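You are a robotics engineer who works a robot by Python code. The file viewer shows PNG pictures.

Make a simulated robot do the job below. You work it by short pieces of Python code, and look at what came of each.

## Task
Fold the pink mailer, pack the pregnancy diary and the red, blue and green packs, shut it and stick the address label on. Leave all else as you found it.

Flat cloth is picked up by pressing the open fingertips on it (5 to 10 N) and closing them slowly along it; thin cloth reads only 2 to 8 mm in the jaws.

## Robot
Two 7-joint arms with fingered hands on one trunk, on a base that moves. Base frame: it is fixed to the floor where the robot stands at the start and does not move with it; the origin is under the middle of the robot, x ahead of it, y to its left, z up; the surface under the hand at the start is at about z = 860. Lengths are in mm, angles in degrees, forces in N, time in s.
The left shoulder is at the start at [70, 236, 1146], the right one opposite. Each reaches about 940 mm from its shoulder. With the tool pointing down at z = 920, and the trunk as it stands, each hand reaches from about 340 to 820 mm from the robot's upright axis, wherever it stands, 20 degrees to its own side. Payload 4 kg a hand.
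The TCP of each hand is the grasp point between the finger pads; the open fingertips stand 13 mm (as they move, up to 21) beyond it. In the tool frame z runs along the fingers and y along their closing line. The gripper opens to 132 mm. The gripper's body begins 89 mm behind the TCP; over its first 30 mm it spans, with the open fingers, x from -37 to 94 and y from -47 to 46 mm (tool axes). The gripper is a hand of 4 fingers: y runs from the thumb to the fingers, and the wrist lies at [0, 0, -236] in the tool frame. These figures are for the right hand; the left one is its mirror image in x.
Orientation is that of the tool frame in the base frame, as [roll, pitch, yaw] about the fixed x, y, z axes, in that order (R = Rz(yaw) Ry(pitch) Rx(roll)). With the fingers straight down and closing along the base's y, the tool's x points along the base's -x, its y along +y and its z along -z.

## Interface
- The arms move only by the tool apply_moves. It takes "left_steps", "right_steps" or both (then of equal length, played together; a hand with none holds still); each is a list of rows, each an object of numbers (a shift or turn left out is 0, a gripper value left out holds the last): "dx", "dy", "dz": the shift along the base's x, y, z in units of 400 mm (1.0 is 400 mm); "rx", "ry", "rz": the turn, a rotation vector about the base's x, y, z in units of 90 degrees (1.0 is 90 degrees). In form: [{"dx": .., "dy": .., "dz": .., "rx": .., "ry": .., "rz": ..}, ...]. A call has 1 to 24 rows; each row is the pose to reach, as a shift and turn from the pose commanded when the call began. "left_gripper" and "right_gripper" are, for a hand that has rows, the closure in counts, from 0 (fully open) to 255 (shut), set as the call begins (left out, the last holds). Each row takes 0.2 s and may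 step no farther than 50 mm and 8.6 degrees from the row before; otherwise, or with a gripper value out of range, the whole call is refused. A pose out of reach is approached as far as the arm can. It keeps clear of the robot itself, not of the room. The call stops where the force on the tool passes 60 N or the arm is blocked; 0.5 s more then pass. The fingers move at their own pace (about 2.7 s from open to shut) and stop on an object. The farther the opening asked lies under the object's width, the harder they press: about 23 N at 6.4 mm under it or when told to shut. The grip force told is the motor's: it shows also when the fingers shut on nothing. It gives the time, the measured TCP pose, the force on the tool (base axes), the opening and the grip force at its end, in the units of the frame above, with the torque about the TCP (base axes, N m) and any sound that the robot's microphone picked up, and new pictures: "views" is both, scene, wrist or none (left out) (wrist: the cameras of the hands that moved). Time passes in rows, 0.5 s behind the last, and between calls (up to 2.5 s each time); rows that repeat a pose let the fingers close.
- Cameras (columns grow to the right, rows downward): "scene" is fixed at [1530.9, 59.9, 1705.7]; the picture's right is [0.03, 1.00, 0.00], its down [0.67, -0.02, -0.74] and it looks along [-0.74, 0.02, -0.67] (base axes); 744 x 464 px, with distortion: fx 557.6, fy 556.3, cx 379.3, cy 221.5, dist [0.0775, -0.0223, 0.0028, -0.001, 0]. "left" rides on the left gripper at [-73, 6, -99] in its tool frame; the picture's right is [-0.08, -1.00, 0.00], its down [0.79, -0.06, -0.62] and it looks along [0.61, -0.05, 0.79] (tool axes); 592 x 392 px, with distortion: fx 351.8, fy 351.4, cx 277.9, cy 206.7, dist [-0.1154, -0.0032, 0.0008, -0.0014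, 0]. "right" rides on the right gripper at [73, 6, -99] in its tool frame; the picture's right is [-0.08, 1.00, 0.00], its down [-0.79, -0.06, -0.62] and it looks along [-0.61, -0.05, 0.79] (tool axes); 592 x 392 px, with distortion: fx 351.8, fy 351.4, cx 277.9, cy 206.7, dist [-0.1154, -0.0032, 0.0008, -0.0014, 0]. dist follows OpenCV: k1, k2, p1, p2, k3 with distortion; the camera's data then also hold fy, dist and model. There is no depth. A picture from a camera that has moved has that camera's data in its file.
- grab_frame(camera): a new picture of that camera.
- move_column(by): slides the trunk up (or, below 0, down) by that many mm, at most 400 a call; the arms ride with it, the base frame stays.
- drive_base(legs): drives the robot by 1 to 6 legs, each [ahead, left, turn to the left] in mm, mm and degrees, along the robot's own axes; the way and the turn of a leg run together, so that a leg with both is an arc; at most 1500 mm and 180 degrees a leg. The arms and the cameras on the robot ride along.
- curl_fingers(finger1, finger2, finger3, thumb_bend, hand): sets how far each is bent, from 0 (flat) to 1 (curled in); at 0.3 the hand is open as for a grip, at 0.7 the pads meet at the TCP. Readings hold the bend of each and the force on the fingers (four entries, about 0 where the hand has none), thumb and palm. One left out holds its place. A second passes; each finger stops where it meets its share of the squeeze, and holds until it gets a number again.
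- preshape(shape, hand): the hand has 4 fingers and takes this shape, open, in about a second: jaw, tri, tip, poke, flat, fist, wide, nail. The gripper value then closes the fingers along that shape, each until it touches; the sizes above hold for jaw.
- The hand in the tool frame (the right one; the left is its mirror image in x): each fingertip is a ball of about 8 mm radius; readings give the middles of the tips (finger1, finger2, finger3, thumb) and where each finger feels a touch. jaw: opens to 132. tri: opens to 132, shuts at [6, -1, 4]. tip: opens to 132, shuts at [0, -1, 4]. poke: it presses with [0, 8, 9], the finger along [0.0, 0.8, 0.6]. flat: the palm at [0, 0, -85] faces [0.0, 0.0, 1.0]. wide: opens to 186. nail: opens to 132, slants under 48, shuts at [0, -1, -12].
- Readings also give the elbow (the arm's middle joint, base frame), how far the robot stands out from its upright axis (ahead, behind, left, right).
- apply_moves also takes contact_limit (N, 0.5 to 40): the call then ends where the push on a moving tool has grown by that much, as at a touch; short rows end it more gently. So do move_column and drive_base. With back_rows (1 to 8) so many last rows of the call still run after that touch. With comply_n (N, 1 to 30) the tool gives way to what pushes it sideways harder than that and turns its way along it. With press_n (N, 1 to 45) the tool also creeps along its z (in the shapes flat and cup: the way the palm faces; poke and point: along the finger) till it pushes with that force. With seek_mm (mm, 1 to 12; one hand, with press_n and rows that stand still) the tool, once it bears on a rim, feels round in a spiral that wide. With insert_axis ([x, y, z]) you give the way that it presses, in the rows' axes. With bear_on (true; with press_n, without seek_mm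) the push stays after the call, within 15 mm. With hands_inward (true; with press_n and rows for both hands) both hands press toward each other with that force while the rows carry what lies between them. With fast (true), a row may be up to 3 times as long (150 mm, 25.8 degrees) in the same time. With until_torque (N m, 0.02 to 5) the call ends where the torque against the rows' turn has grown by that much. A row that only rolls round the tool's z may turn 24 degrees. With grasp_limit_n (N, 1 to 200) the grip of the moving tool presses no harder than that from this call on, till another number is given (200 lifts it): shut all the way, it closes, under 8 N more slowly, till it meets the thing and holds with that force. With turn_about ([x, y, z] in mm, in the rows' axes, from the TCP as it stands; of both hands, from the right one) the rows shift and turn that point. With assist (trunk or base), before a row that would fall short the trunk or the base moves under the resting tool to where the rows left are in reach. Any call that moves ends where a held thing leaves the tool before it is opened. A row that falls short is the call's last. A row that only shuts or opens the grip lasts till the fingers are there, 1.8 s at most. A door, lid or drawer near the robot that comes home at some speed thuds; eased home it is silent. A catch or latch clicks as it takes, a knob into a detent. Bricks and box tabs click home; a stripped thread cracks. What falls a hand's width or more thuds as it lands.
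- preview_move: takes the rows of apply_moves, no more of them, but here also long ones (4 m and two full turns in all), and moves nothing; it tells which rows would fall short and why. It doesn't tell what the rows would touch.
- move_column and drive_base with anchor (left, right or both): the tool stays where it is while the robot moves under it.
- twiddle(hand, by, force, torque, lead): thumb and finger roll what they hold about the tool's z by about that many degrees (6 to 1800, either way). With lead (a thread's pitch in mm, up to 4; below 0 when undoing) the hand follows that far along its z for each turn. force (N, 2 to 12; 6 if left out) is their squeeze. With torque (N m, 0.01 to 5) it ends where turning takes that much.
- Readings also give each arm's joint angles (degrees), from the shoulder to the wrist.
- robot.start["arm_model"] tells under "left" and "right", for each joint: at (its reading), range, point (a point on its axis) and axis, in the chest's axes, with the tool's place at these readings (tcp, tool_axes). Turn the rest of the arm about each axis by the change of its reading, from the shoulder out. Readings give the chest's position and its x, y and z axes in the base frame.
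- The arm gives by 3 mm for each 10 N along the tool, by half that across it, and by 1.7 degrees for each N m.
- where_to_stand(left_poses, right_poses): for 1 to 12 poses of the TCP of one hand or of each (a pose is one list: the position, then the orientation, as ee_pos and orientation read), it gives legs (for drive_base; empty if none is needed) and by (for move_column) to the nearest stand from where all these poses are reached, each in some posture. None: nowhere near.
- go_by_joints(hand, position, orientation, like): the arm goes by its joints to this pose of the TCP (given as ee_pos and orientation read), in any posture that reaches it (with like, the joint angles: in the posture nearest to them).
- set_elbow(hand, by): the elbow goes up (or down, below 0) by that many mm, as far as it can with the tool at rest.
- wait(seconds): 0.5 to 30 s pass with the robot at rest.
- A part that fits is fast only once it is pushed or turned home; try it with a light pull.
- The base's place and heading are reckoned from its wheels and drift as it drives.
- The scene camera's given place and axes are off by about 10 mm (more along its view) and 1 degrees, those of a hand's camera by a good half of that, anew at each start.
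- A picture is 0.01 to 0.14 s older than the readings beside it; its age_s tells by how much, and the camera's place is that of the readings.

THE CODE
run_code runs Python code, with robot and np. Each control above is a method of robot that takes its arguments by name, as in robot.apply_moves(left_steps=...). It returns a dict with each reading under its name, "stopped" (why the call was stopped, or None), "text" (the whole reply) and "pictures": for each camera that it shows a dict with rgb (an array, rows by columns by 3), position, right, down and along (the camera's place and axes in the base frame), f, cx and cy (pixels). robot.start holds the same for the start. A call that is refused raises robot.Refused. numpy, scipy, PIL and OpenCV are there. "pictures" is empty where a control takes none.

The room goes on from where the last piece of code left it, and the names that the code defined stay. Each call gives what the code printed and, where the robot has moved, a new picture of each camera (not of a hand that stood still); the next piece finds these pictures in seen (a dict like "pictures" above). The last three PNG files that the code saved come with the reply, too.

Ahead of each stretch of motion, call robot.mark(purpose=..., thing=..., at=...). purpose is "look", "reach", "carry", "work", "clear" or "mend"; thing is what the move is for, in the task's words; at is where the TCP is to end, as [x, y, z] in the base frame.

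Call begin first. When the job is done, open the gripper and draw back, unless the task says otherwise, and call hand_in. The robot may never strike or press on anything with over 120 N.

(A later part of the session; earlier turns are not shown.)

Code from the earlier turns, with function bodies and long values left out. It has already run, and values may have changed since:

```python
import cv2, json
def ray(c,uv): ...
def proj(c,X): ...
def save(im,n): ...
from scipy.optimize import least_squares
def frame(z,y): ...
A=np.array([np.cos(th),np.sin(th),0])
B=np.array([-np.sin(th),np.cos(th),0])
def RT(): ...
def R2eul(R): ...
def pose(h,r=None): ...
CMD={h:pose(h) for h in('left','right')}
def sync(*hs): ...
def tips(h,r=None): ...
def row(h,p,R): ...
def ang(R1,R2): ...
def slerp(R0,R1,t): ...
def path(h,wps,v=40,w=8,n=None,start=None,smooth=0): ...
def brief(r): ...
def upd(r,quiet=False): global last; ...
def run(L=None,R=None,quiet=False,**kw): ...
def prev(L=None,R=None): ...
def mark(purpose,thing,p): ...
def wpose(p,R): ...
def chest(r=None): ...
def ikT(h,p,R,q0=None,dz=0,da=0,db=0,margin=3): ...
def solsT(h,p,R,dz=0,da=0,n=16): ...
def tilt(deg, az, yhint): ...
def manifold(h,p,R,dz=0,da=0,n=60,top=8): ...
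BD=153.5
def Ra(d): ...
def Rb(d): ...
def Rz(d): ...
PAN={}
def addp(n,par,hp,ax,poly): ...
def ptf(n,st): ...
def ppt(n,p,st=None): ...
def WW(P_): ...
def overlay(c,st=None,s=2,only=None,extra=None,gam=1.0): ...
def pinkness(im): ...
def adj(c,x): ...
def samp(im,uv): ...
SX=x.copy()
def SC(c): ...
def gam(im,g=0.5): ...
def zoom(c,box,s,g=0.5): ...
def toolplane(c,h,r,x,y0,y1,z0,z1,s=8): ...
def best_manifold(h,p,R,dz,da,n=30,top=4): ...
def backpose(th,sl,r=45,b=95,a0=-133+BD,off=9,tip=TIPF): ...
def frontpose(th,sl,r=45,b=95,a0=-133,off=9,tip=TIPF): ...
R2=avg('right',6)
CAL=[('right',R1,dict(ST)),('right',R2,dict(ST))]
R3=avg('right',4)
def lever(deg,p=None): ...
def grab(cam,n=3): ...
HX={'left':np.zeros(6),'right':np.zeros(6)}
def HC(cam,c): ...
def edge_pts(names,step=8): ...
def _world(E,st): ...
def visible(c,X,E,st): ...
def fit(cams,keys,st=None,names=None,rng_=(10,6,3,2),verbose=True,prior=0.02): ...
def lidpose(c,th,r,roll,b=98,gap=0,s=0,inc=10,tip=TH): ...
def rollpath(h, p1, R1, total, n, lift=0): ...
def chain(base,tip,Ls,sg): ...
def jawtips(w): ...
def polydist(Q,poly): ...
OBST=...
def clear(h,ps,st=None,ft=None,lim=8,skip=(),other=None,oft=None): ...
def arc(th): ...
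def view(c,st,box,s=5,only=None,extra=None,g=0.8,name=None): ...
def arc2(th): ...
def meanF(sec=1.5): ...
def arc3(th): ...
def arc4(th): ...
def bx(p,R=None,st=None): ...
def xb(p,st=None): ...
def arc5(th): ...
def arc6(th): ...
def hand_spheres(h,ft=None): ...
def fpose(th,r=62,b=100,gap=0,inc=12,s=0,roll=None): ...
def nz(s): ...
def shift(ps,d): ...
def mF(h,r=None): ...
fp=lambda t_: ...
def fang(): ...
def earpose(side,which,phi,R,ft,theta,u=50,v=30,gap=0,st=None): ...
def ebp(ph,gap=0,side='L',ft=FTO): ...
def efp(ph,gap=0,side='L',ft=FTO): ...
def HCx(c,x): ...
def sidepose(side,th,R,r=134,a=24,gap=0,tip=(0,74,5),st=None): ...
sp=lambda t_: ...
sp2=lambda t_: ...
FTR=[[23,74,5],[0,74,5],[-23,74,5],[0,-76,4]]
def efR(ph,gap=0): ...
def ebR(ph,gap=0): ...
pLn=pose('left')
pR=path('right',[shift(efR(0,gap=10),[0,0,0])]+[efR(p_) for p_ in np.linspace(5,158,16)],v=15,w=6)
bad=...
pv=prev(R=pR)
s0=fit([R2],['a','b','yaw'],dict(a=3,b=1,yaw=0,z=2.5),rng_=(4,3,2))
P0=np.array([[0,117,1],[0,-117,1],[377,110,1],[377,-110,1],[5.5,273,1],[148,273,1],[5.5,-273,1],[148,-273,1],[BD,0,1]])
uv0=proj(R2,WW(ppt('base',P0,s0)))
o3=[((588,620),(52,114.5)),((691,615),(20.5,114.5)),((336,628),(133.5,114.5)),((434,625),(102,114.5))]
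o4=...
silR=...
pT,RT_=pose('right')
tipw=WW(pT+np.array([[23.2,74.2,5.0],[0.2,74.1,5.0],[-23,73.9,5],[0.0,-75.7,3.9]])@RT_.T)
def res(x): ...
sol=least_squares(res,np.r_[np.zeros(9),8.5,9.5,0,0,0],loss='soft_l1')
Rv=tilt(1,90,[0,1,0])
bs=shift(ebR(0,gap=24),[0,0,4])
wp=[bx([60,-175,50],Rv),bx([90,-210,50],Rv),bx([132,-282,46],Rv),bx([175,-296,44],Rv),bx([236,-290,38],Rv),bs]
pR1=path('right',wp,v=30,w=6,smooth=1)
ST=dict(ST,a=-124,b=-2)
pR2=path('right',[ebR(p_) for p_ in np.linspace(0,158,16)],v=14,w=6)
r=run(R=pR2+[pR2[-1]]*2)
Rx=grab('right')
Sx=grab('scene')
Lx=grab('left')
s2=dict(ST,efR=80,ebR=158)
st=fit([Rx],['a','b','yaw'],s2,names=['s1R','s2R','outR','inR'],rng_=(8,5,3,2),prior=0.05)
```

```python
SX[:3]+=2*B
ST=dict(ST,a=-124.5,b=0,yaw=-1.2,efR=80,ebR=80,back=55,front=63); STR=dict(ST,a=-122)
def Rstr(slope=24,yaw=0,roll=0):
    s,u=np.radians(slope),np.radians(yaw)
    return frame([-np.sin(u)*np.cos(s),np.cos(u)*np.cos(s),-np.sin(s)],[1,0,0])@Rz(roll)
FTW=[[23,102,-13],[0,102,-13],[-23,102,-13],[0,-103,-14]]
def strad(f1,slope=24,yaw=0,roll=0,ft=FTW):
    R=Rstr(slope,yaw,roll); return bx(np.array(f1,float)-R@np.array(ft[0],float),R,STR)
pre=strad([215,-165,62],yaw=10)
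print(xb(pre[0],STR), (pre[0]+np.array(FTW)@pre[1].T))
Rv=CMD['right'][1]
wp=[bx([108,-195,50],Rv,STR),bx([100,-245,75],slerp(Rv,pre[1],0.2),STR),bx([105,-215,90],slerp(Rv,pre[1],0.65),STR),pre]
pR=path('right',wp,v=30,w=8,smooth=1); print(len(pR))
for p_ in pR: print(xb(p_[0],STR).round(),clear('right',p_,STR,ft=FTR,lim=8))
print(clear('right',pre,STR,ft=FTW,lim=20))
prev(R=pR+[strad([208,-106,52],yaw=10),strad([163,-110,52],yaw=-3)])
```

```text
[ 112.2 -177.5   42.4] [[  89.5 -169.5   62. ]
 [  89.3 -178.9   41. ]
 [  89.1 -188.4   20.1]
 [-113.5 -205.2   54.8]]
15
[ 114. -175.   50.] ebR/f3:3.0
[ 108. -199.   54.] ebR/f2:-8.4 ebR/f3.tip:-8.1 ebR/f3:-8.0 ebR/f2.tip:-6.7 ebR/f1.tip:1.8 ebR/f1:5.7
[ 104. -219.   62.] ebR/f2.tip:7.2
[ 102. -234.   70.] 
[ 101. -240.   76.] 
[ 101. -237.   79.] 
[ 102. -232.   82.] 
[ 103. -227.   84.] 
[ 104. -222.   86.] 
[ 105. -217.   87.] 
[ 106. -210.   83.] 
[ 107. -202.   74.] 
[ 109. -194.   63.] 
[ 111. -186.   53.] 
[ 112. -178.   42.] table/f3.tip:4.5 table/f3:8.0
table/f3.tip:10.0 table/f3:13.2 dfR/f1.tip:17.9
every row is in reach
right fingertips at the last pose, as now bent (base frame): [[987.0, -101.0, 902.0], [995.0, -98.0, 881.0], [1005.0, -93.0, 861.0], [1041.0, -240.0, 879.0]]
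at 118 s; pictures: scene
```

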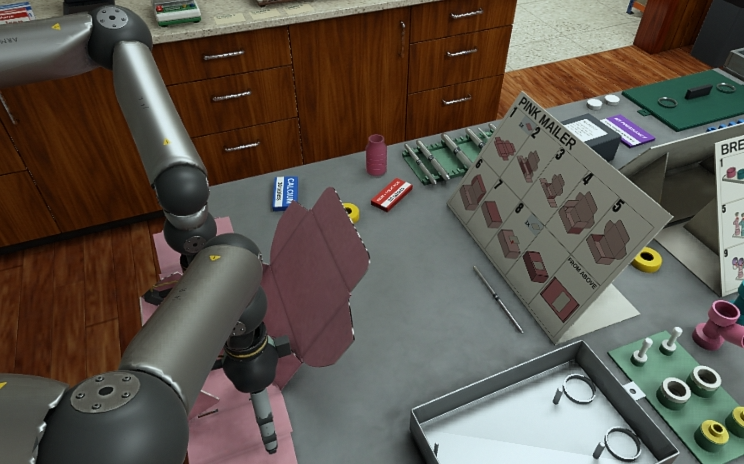

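```python
def Rstr(slope=24,yaw=0,roll=0):
    s,u=np.radians(slope),np.radians(yaw)
    return frame([-np.sin(u)*np.cos(s),np.cos(u)*np.cos(s),-np.sin(s)],[np.cos(u),np.sin(u),0])@Rz(roll)
pre=strad([215,-175,72],yaw=10,roll=-3)
wp=[bx([108,-195,50],Rv,STR),bx([100,-245,75],slerp(Rv,pre[1],0.2),STR),bx([105,-215,85],slerp(Rv,pre[1],0.65),STR),pre]
pR=path('right',wp,v=30,w=8,smooth=1)
mark('reach','pink mailer',pre[0]); r=run(R=pR)
r=upd(robot.preshape(shape='wide',hand='right')); print(r['right_fingertips'],xb(tips('right'),STR))
Rx=grab('right'); Sx=grab('scene')
st=fit([Sx],['a','b','yaw','back','front','efR','ebR'],ST,rng_=(8,6,3,2),prior=0.02)
view(Sx,st,(130,170,390,464),3,name='a.png',extra=tips('right')); save(overlay(Rx,dict(st,a=st['a']+2.5),s=2,extra=tips('right'),gam=0.6),'b.png')
```

```text
t=121.0 stopped: None {'left_still pressing with': 15, 'left_touch': [[-22.7, 39.8, 13.9], [0.3, 39.1, 14.3], [23.7, 38.2, 14.2], [-0.1, -45.5, 12.5]], "right joints allow a turn about the tool's z of": [90.0, -320.0]}
  L p [-40.7  41.6  16.8] z [-0.0, -0.01, -1.0] y [-0.03, -1.0, 0.01] F [-1.8  0.1 15.1] w 60.9 g 0.1 ff [5.3, 5.9, 1.3, 0.0, 2.9, 0.0] q [92, 15, -116, 103, -64, -4, 85]
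  R p [ -10.4 -195.    39.3] z [-0.14, 0.9, -0.4] y [0.98, 0.18, 0.05] F [ 1.1 -0.7 -0.5] w 132.2 g 0.1 ff [0.0, 0.1, 0.0, 0.1, 0.0, 0.1] q [60, 56, -91, 78, -44, 54, 105]
t=121.9 stopped: None {'left_still pressing with': 15, 'left_touch': [[-21.8, 38.5, 14.3], [1.2, 40.1, 14.8], [24.6, 37.0, 14.4], [1.0, -44.3, 14.2]]}
  L p [-40.7  41.6  16.9] z [-0.0, -0.01, -1.0] y [-0.03, -1.0, 0.01] F [-1.2  0.2 15.2] w 60.9 g 0.1 ff [5.8, 7.1, 0.3, 0.0, 2.0, 0.0] q [92, 15, -116, 102, -64, -4, 85]
  R p [ -11.5 -193.4   38.9] z [-0.14, 0.9, -0.41] y [0.98, 0.18, 0.05] F [-0.1  0.1 -0.3] w 184.1 g 0.1 ff [0.0, 0.0, 0.1, 0.1, 0.1, 0.1] q [60, 56, -91, 78, -44, 54, 104]
[[23.5, 101.8, -11.1], [0.0, 101.0, -11.9], [-22.9, 101.2, -11.8], [0.5, -99.9, -14.3]] [[ 213.1 -171.9   70. ]
 [ 215.3 -181.9   48.8]
 [ 218.4 -190.7   27.9]
 [  18.9 -223.3   40.1]]
{'a': -124.7, 'b': -2.2, 'yaw': -0.9, 'back': 54.8, 'front': 59.2, 'efR': 83.7, 'ebR': 79.2} n 721 med 0.42
at 122 s; pictures: scene, right, a.png, b.png
```

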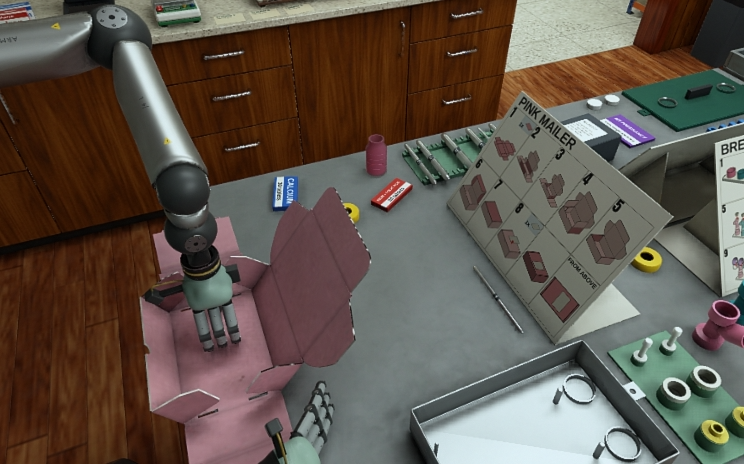

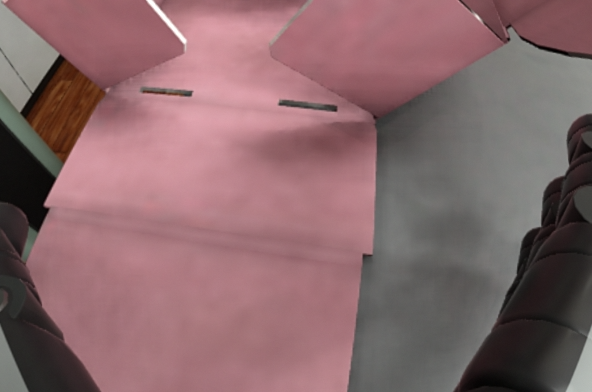

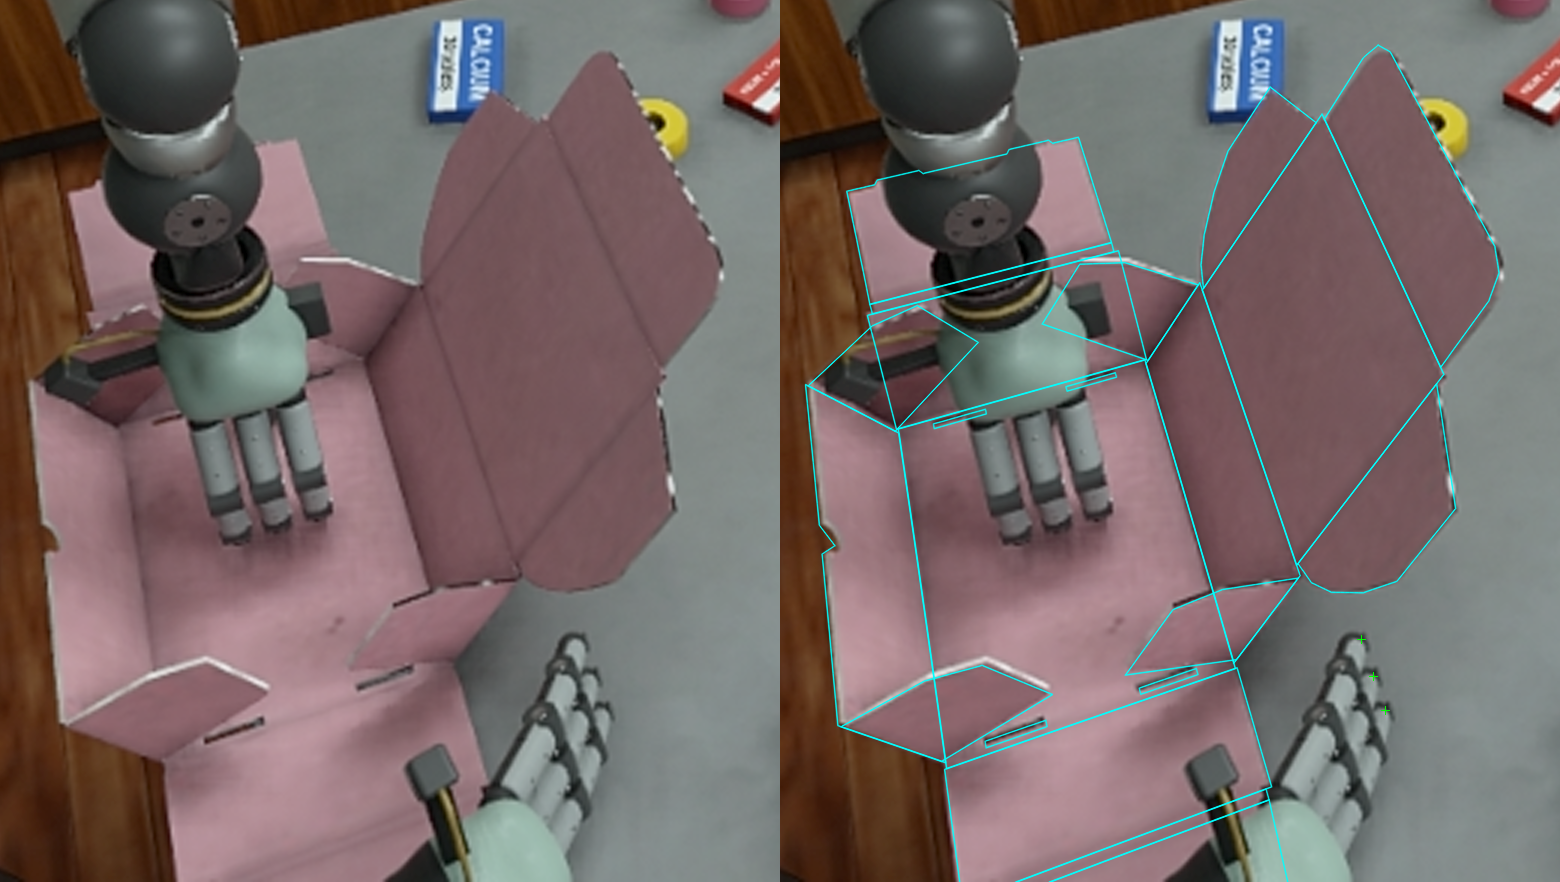

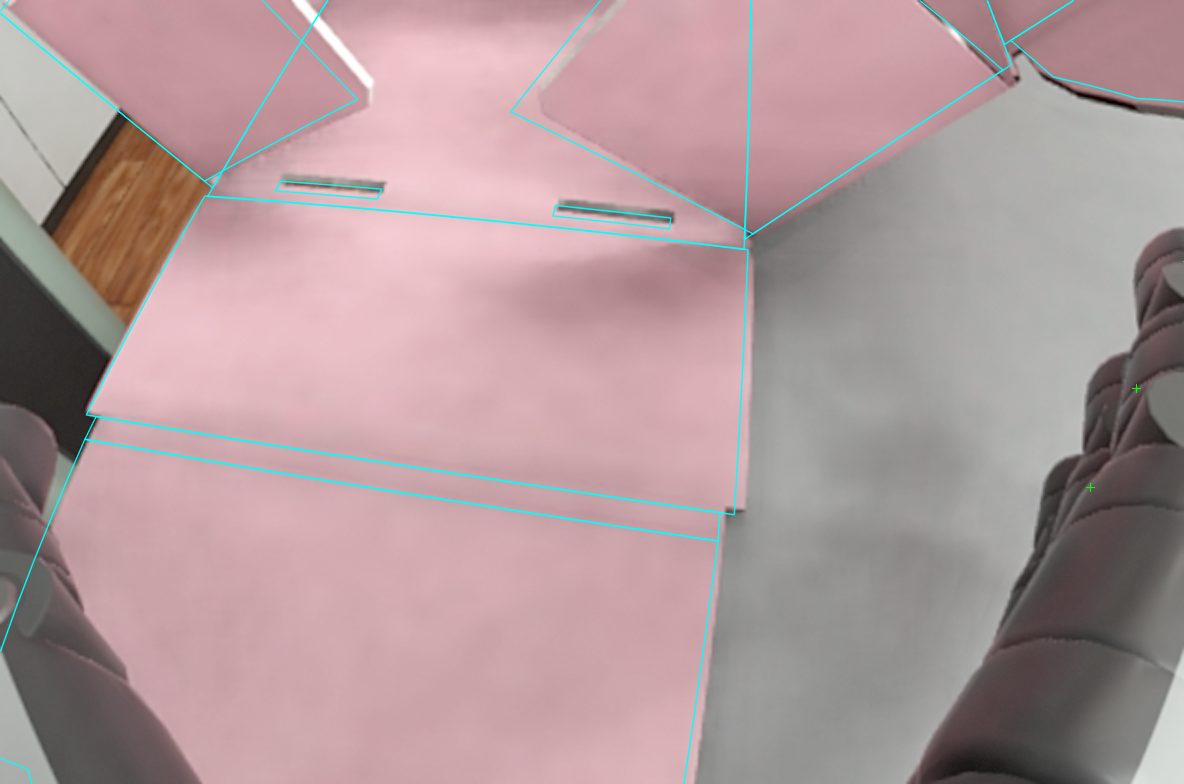

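```python
ST=dict(st,b=0,yaw=-1.1,efR=86,a=-124.5); STR=dict(ST,a=-121.3)
FTW=[[23.3,101.4,-11.5],[0,101.2,-11.7],[-23,101.2,-11.8],[0.3,-100.2,-14.3]]
def S_(f1,yaw,roll,slope=24,ft=None): return strad(f1,slope,yaw,roll,ft or FTW)
def wallang(h,ps,key,ft,st,lo=50,hi=110,names=None):
    nm,C_,r_=hand_spheres(h,ft); X=ps[0]+C_@ps[1].T
    for t_ in np.arange(lo,hi,0.5):
        s2=dict(st,**{key:t_}); d=1e9
        for n in (names or [key]):
            R_,t=ptf(n,s2); Xl=(X-t)@R_; d=min(d,(np.hypot(polydist(Xl[:,:2],PAN[n][3][:,:2]),Xl[:,2])-r_-1).min())
        if d>0: return float(t_)
seq=[S_([226,-140,62],12,-4),S_([224,-108,58],12,-4),S_([195,-106,59],10,-4.5),S_([170,-105,60],7,-5),S_([169,-105,60],-2,-5)]
for ps in seq:
    bk=wallang('right',ps,'back',FTW,STR,54.8,names=['back','lid','dfR'])
    print(xb(ps[0]+np.array(FTW)@ps[1].T,STR).round().tolist(),'back',bk,clear('right',ps,dict(STR,back=bk),ft=FTW,lim=7))
```

```text
[[226.0, -140.0, 62.0], [229.0, -149.0, 41.0], [233.0, -158.0, 20.0], [35.0, -199.0, 29.0]] back 54.8 
[[224.0, -108.0, 58.0], [227.0, -117.0, 37.0], [231.0, -126.0, 16.0], [33.0, -167.0, 25.0]] back 58.8 dfR/f1:0.6 table/f3.tip:5.8
[[195.0, -106.0, 59.0], [198.0, -115.0, 38.0], [202.0, -124.0, 17.0], [2.0, -159.0, 25.0]] back 69.3 dfR/f1:0.3 back/f1:0.4 ebR/f1:0.4 lid/f1:5.6 table/f3.tip:6.8
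[[170.0, -105.0, 60.0], [173.0, -114.0, 39.0], [176.0, -123.0, 18.0], [-25.0, -148.0, 24.0]] back 91.8 back/f1:0.0 ebR/f1:0.0 dfR/f1:4.4
[[169.0, -105.0, 60.0], [170.0, -115.0, 39.0], [172.0, -124.0, 18.0], [-30.0, -117.0, 24.0]] back 95.8 back/f1:0.0 ebR/f1:0.0 front/thumb:2.7 efR/thumb:2.7 dfR/f1:2.8 front/thumb.tip:4.5 efR/thumb.tip:4.5 back/f2:6.0 ebR/f2:6.0
at 122 s; pictures: none, as the robot has not moved
```

```python
seq=[S_([230,-140,62],12,-4),S_([229,-111,58],12,-4),S_([198,-108,59],10,-4.5),S_([173,-108,60],7,-5),S_([171,-108,60],-4.5,-5.5)]
for ps in seq[3:]:
    bk=wallang('right',ps,'back',FTW,STR,54.8,names=['back','lid','dfR']); fr=wallang('right',ps,'front',FTW,STR,59)
    print(xb(ps[0]+np.array(FTW)@ps[1].T,STR).round().tolist(),bk,fr)
pR=path('right',seq,v=14,w=3.5,smooth=1); print(len(pR))
mark('work','pink mailer',seq[-1][0]); r=run(R=pR+[pR[-1]]*2); print(mF('right'),xb(tips('right'),STR))
Rx=grab('right'); Sx=grab('scene')
st=dict(ST,back=88,front=62)
view(Sx,st,(130,150,350,464),4,name='a.png',extra=tips('right')); save(overlay(Rx,dict(st,a=STR['a']),s=2,extra=tips('right'),gam=0.6),'b.png')
```

```text
[[173.0, -108.0, 60.0], [176.0, -117.0, 39.0], [179.0, -126.0, 18.0], [-22.0, -151.0, 24.0]] 87.8 59.0
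[[171.0, -108.0, 60.0], [172.0, -118.0, 39.0], [174.0, -127.0, 18.0], [-28.0, -112.0, 23.0]] 93.3 59.5
13
t=125.4 stopped: None {'left_mean force': [0.28, -0.86, 15.34], 'left_still pressing with': 15, 'left_touch': [[-24.5, 38.1, 15.0], [-1.5, 38.2, 14.2], [21.4, 38.8, 13.9], [-1.5, -45.2, 14.1]], 'right_mean force': [1.85, 2.3, -0.31], 'right_touch': [[25.3, 90.2, -22.2], None, None, None], "right joints allow a turn about the tool's z of": [60.0, -310.0]}
  L p [-40.7  41.4  16.9] z [0.0, -0.01, -1.0] y [-0.03, -1.0, 0.01] F [-0.4  1.  17.1] w 60.1 g 0.0 ff [2.6, 6.4, 3.6, 0.0, 4.0, 0.0] q [91, 14, -117, 102, -64, -4, 85]
  R p [ -51.3 -105.7   22.5] z [0.09, 0.91, -0.41] y [0.99, -0.06, 0.09] F [ 0.1 -2.2 -0.2] w 185.0 g 0.1 ff [2.0, 0.0, 0.1, 0.1, 0.1, 0.1] q [40, 61, -79, 102, -22, 27, 120]
[ 1.5 -2.5 -0.3] [[ 172.5 -111.9   58. ]
 [ 171.6 -119.7   36.2]
 [ 173.2 -129.    15.3]
 [ -30.6 -113.9   20.4]]
at 125 s; pictures: scene, right, a.png, b.png
```

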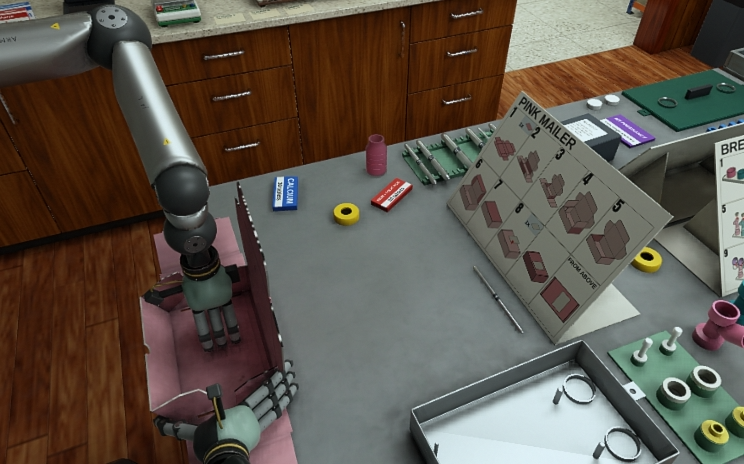

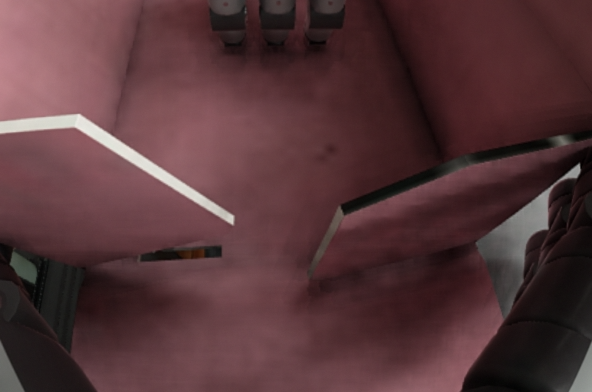

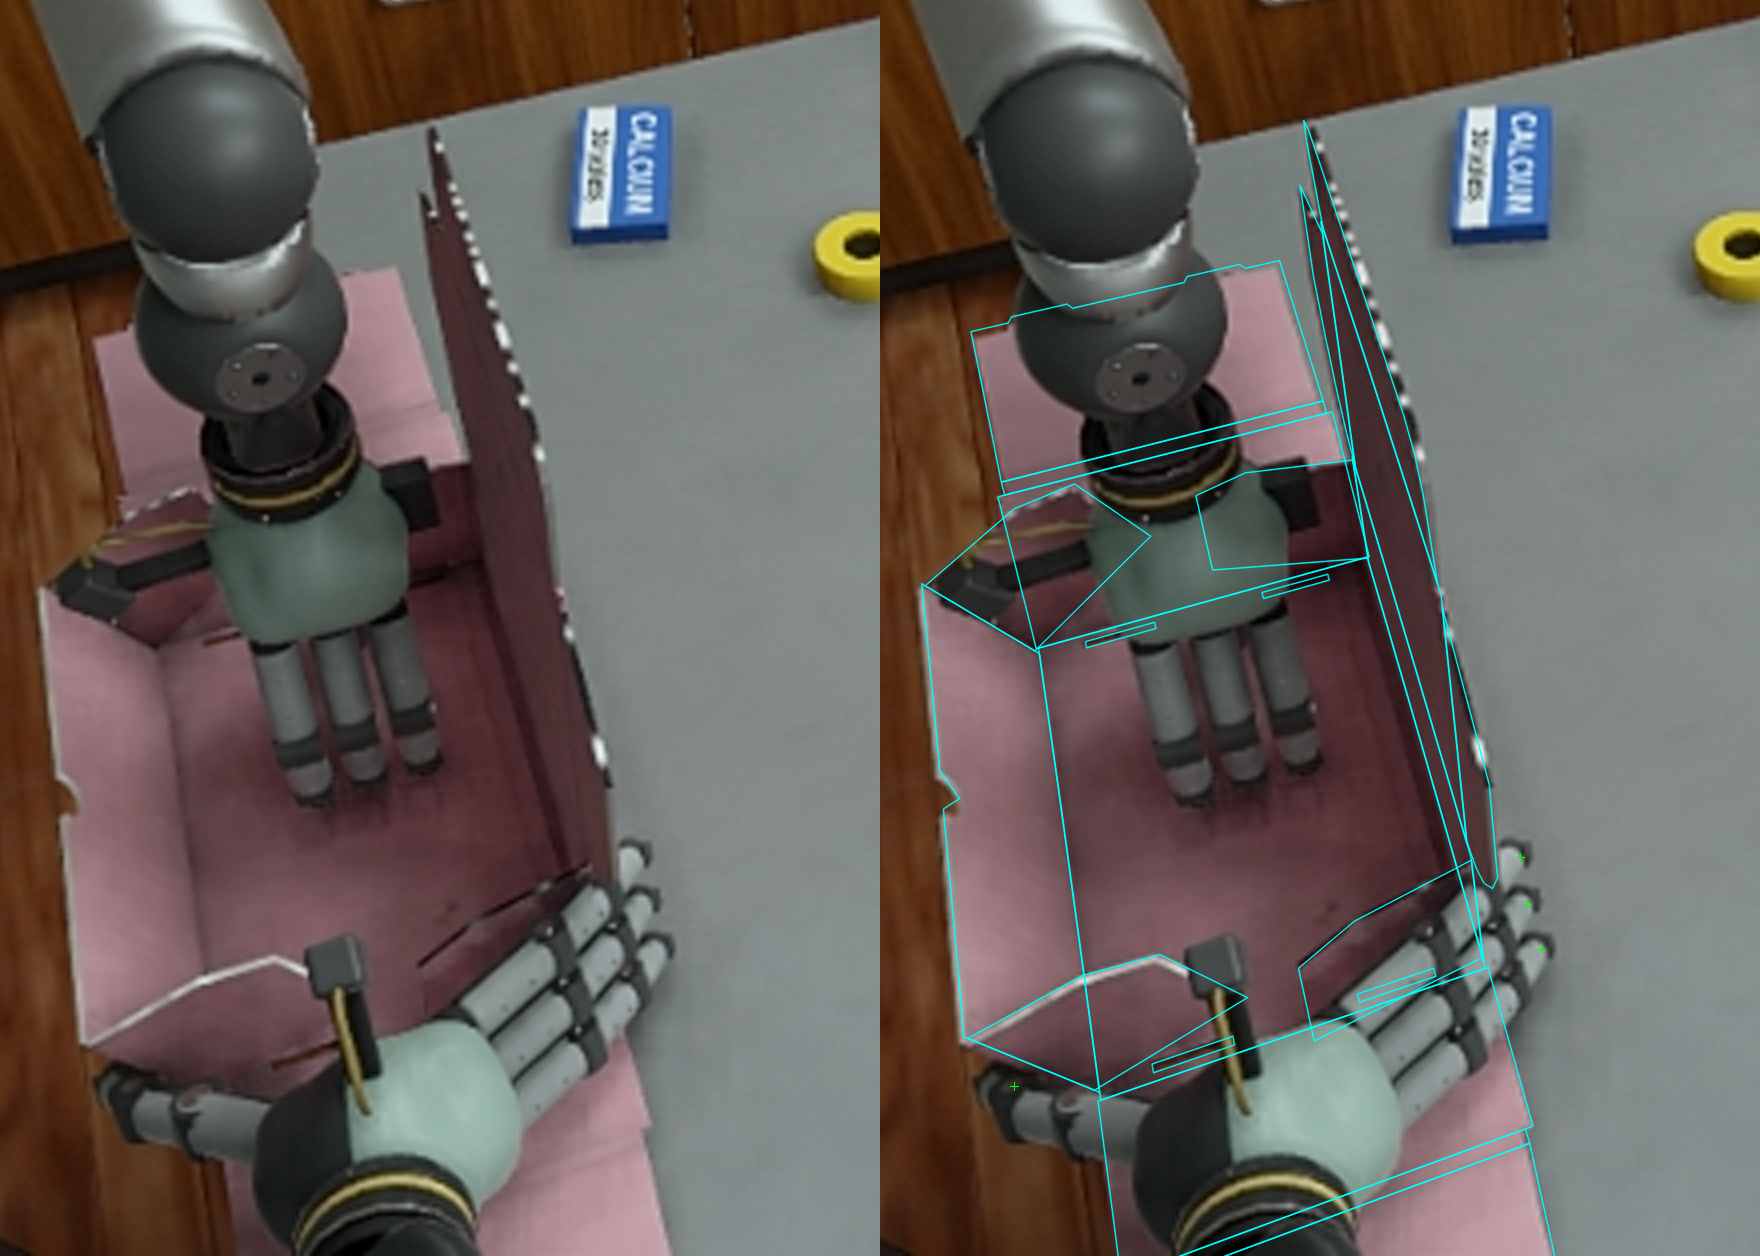

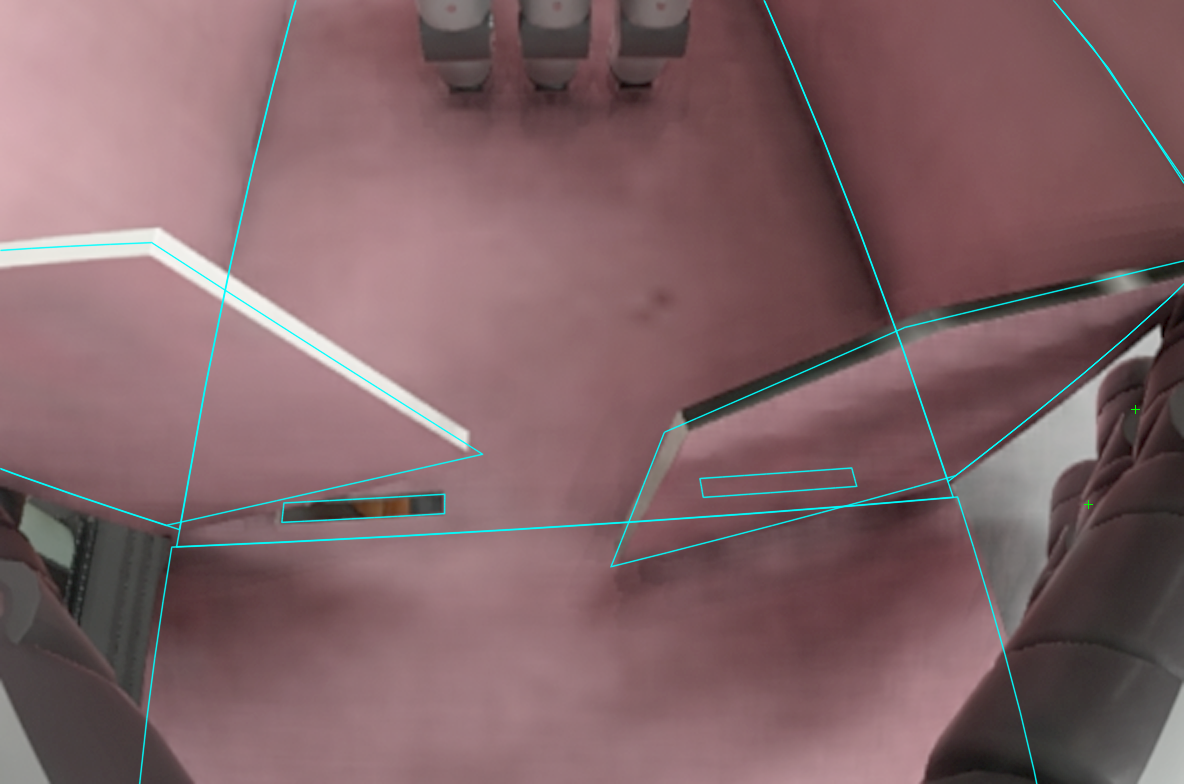

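```python
FTW2=[[23.3,94,-6],[0,94,-6],[-23,94,-6],[0.3,-93,-8.5]]
g=S_([170.5,-108,61],-4,1.5,ft=FTW2); print(xb(g[0]+np.array(FTW2)@g[1].T,STR).round())
mark('work','pink mailer',g[0])
r=run(R=path('right',[g],n=4)+[g]*2,right_gripper=21); print(mF('right'),r['right_fingertips'],xb(tips('right'),STR))
Rx=grab('right'); Sx=grab('scene')
st=dict(STR,back=87,front=85,efR=86,ebR=80)
st=fit([Rx],['back','front','efR','ebR'],st,names=['efR','ebR'],rng_=(30,16,8,4),prior=0.02)
view(Sx,dict(st,a=ST['a']),(130,150,350,464),4,name='a.png',extra=tips('right')); save(overlay(Rx,st,s=2,extra=tips('right'),gam=0.6),'b.png')
```

```text
[[ 170. -108.   61.]
 [ 169. -117.   40.]
 [ 168. -127.   19.]
 [ -17. -105.   45.]]
t=127.1 stopped: None {'left_mean force': [0.54, -0.27, 13.44], 'left_still pressing with': 15, 'left_touch': [[-22.8, 38.3, 14.4], [0.2, 39.1, 13.9], [23.6, 40.5, 13.8], [-0.4, -43.8, 12.6]], 'right_mean force': [1.93, -0.11, -1.86], 'right_touch': [[24.9, 86.4, -16.9], None, None, [3.8, -82.7, -26.2]], "right joints allow a turn about the tool's z of": [50.0, -320.0]}
  L p [-40.7  40.9  16.6] z [-0.0, -0.01, -1.0] y [-0.03, -1.0, 0.01] F [-0.5 -1.3 13.2] w 60.1 g 0.0 ff [5.2, 4.6, 2.3, 0.0, 0.9, 0.1] q [91, 15, -116, 102, -63, -4, 85]
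  R p [ -48.7 -105.7   37.5] z [0.08, 0.91, -0.4] y [1.0, -0.1, -0.02] F [-1.1 -2.3 -1.2] w 175.9 g 5.0 ff [1.0, 0.0, 0.0, 0.1, 2.4, 0.0] q [40, 62, -78, 103, -24, 28, 128]
[-0.8 -1.8 -1.9] [[23.6, 96.9, -9.3], [-0.3, 94.8, -7.4], [-23.2, 94.0, -7.1], [0.6, -96.7, -11.5]] [[ 171.8 -111.    60.9]
 [ 168.7 -118.6   38.3]
 [ 166.7 -127.5   17.3]
 [ -22.4 -106.9   44.6]]
{'back': 84.1, 'front': 81.5, 'efR': 85.4, 'ebR': 78.8} n 42 med 0.37
at 127 s; pictures: scene, right, a.png, b.png
```

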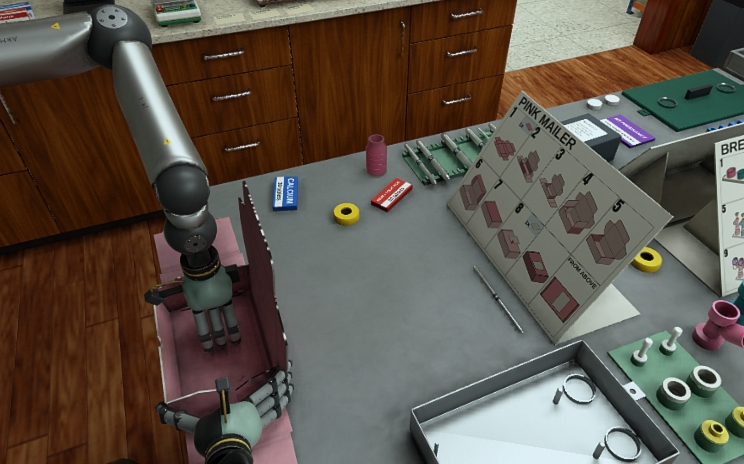

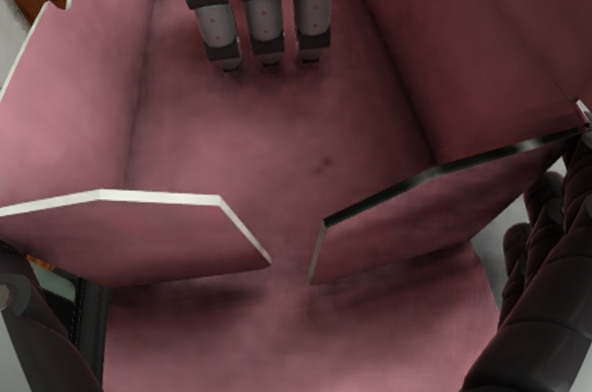

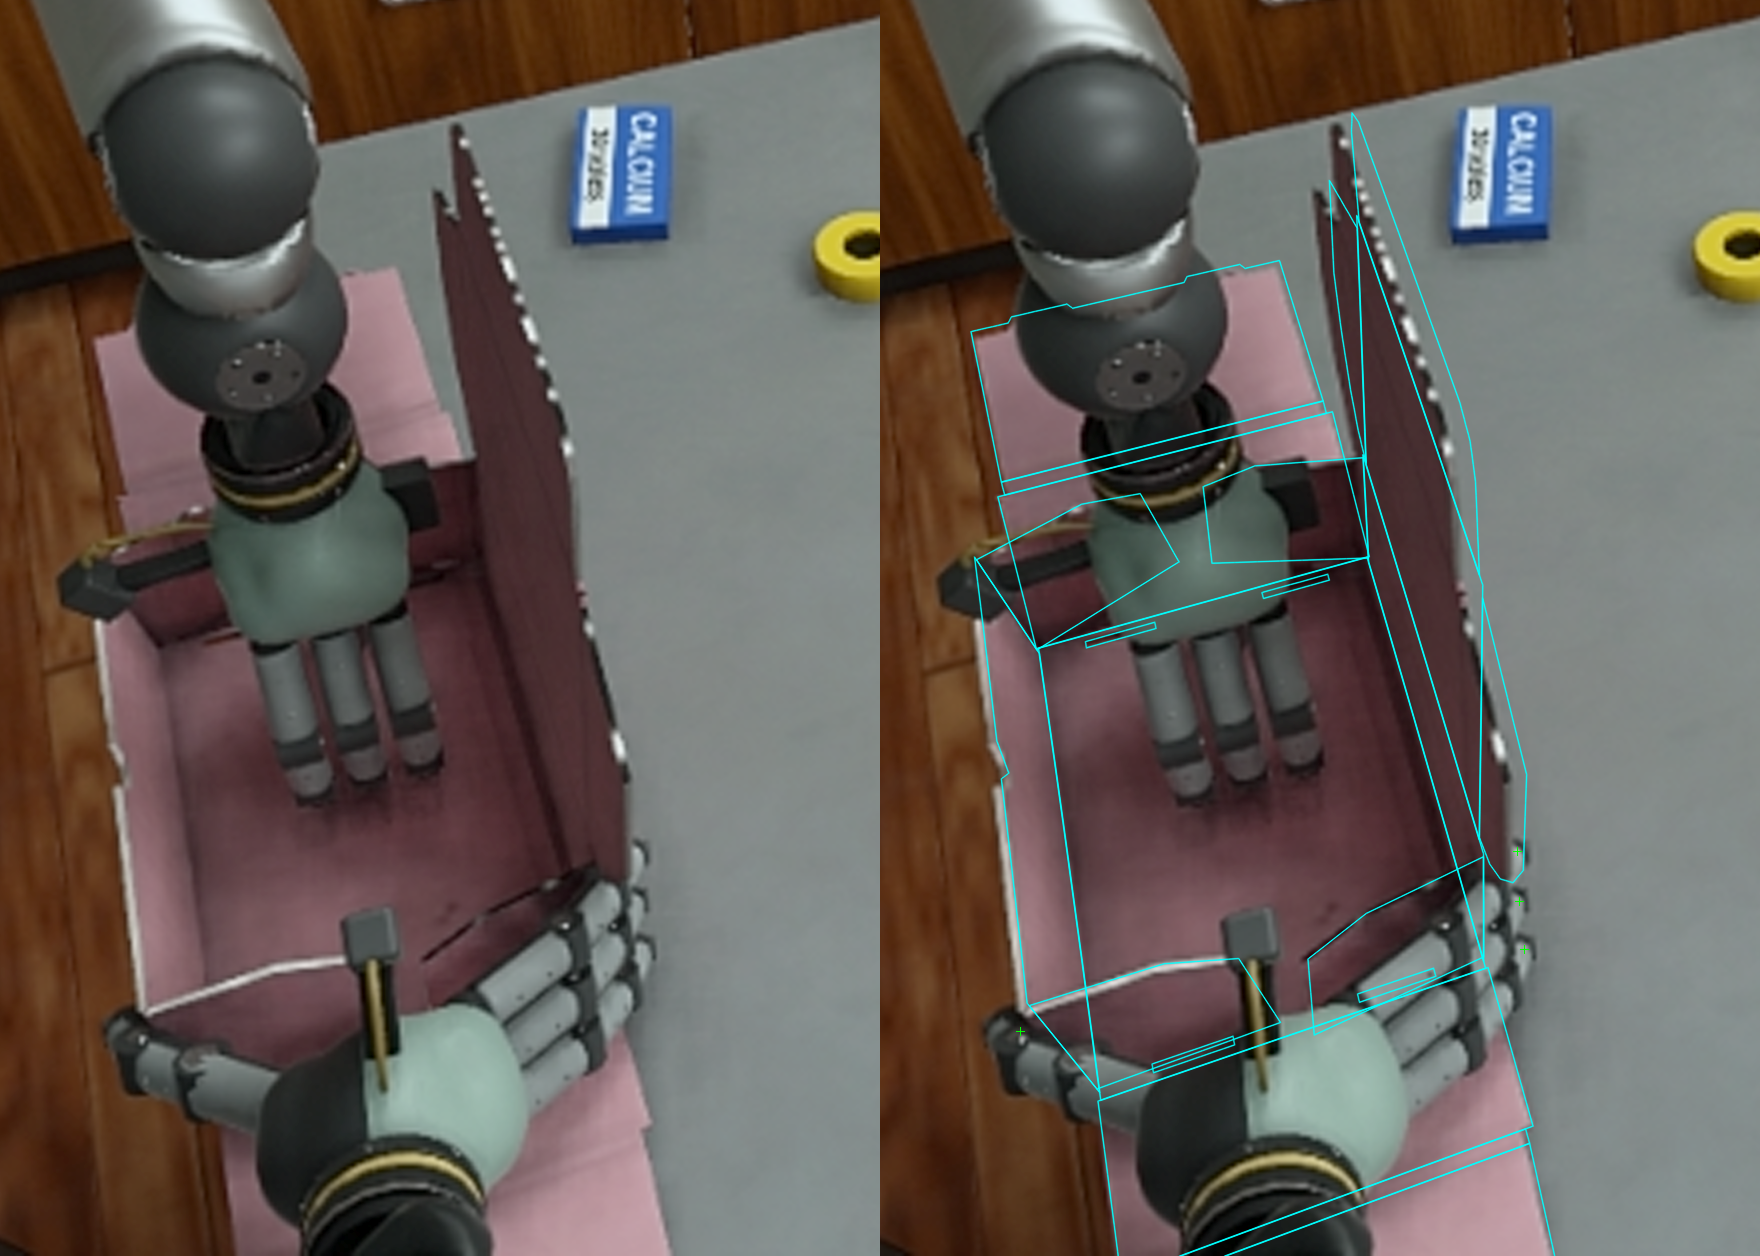

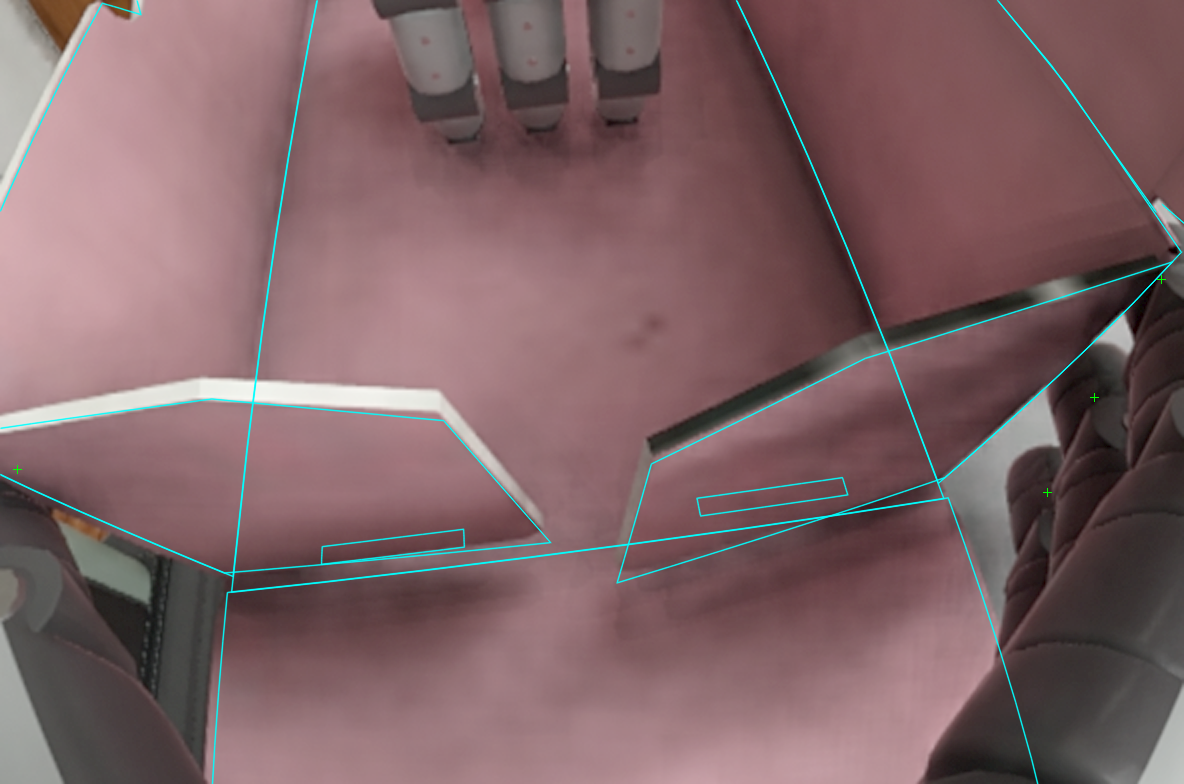

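```python
import inspect
print(OBST)
for k,v in PAN.items(): print(k,v[0],v[1],v[2],np.round(v[3][:,:2],1).tolist())
cs=grab('scene');cl=grab('left');cr=grab('right')
save(cv2.resize(cs['rgb'],None,fx=2,fy=2,interpolation=cv2.INTER_CUBIC),'s.png')
save(cv2.resize(cl['rgb'],None,fx=2,fy=2,interpolation=cv2.INTER_CUBIC),'l.png')
save(cv2.resize(cr['rgb'],None,fx=2,fy=2,interpolation=cv2.INTER_CUBIC),'r.png')
```

```text
{'table': ([-80, -560, -40], [1500, 480, 1.5]), 'blue': ([125, 320, 0], [205, 440, 22]), 'tape': ([258, 228, 0], [318, 290, 24]), 'tray': ([198, -620, 0], [560, -245, 55]), 'red': ([350, 230, 0], [480, 340, 20]), 'bottle': ([385, 360, 0], [450, 425, 105]), 'board': ([505, -220, 0], [700, 220, 260])}
base None [0. 0. 0.] [1. 0. 0.] [[0.0, 120.5], [153.5, 120.5], [153.5, -120.5], [0.0, -120.5]]
front base [0. 0. 0.] [0. 1. 0.] [[0.0, 117.0], [-74.0, 117.0], [-74.0, 10.0], [-64.0, 0.0], [-74.0, -10.0], [-74.0, -117.0], [0.0, -117.0]]
back base [153.5   0.    0. ] [ 0. -1.  0.] [[153.5, 117.0], [227.5, 117.0], [227.5, -117.0], [153.5, -117.0]]
lid back [227.5   0.    0. ] [ 0. -1.  0.] [[227.5, 110.0], [377.0, 110.0], [377.0, -110.0], [227.5, -110.0]]
tuck lid [377.   0.   0.] [ 0. -1.  0.] [[377.0, 105.0], [425.0, 105.0], [439.0, 99.0], [444.5, 85.0], [444.5, -85.0], [439.0, -99.0], [425.0, -105.0], [377.0, -105.0]]
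efL front [  0. 117.   0.] [1. 0. 0.] [[-3.0, 117.0], [-4.0, 190.0], [-56.0, 190.0], [-69.0, 166.0], [-72.0, 117.0]]
ebL back [  0. 117.   0.] [1. 0. 0.] [[156.5, 117.0], [157.5, 190.0], [210.0, 190.0], [222.5, 166.0], [225.5, 117.0]]
outL base [  0.  120.5   0. ] [1. 0. 0.] [[-1.0, 120.5], [-1.0, 194.3], [154.5, 194.3], [154.5, 120.5]]
topL outL [  0.  194.3   0. ] [1. 0. 0.] [[2.0, 194.3], [2.0, 200.6], [151.5, 200.6], [151.5, 194.3]]
inL topL [  0.  200.6   0. ] [1. 0. 0.] [[2.0, 200.6], [5.5, 273.0], [22.0, 273.0], [24.0, 275.5], [49.0, 275.5], [51.0, 273.0], [102.5, 273.0], [104.5, 275.5], [129.5, 275.5], [131.5, 273.0], [148.0, 273.0], [151.5, 200.6]]
dfL lid [  0. 110.   0.] [1. 0. 0.] [[229.0, 110.0], [234.0, 127.0], [246.0, 143.0], [268.0, 161.0], [293.0, 174.0], [348.0, 174.0], [370.0, 110.0]]
s1L base [0. 0. 0.] [1. 0. 0.] [[20.5, 112.5], [52.0, 112.5], [52.0, 116.5], [20.5, 116.5]]
s2L base [0. 0. 0.] [1. 0. 0.] [[102.0, 112.5], [133.5, 112.5], [133.5, 116.5], [102.0, 116.5]]
efR front [   0. -117.    0.] [-1.  0.  0.] [[-3.0, -117.0], [-4.0, -190.0], [-56.0, -190.0], [-69.0, -166.0], [-72.0, -117.0]]
ebR back [   0. -117.    0.] [-1.  0.  0.] [[156.5, -117.0], [157.5, -190.0], [210.0, -190.0], [222.5, -166.0], [225.5, -117.0]]
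outR base [   0.  -120.5    0. ] [-1.  0.  0.] [[-1.0, -120.5], [-1.0, -194.3], [154.5, -194.3], [154.5, -120.5]]
topR outR [   0.  -194.3    0. ] [-1.  0.  0.] [[2.0, -194.3], [2.0, -200.6], [151.5, -200.6], [151.5, -194.3]]
inR topR [   0.  -200.6    0. ] [-1.  0.  0.] [[2.0, -200.6], [5.5, -273.0], [22.0, -273.0], [24.0, -275.5], [49.0, -275.5], [51.0, -273.0], [102.5, -273.0], [104.5, -275.5], [129.5, -275.5], [131.5, -273.0], [148.0, -273.0], [151.5, -200.6]]
dfR lid [   0. -110.    0.] [-1.  0.  0.] [[229.0, -110.0], [234.0, -127.0], [246.0, -143.0], [268.0, -161.0], [293.0, -174.0], [348.0, -174.0], [370.0, -110.0]]
s1R base [0. 0. 0.] [1. 0. 0.] [[20.5, -112.5], [52.0, -112.5], [52.0, -116.5], [20.5, -116.5]]
s2R base [0. 0. 0.] [1. 0. 0.] [[102.0, -112.5], [133.5, -112.5], [133.5, -116.5], [102.0, -116.5]]
at 127 s; pictures: s.png, l.png, r.png
```

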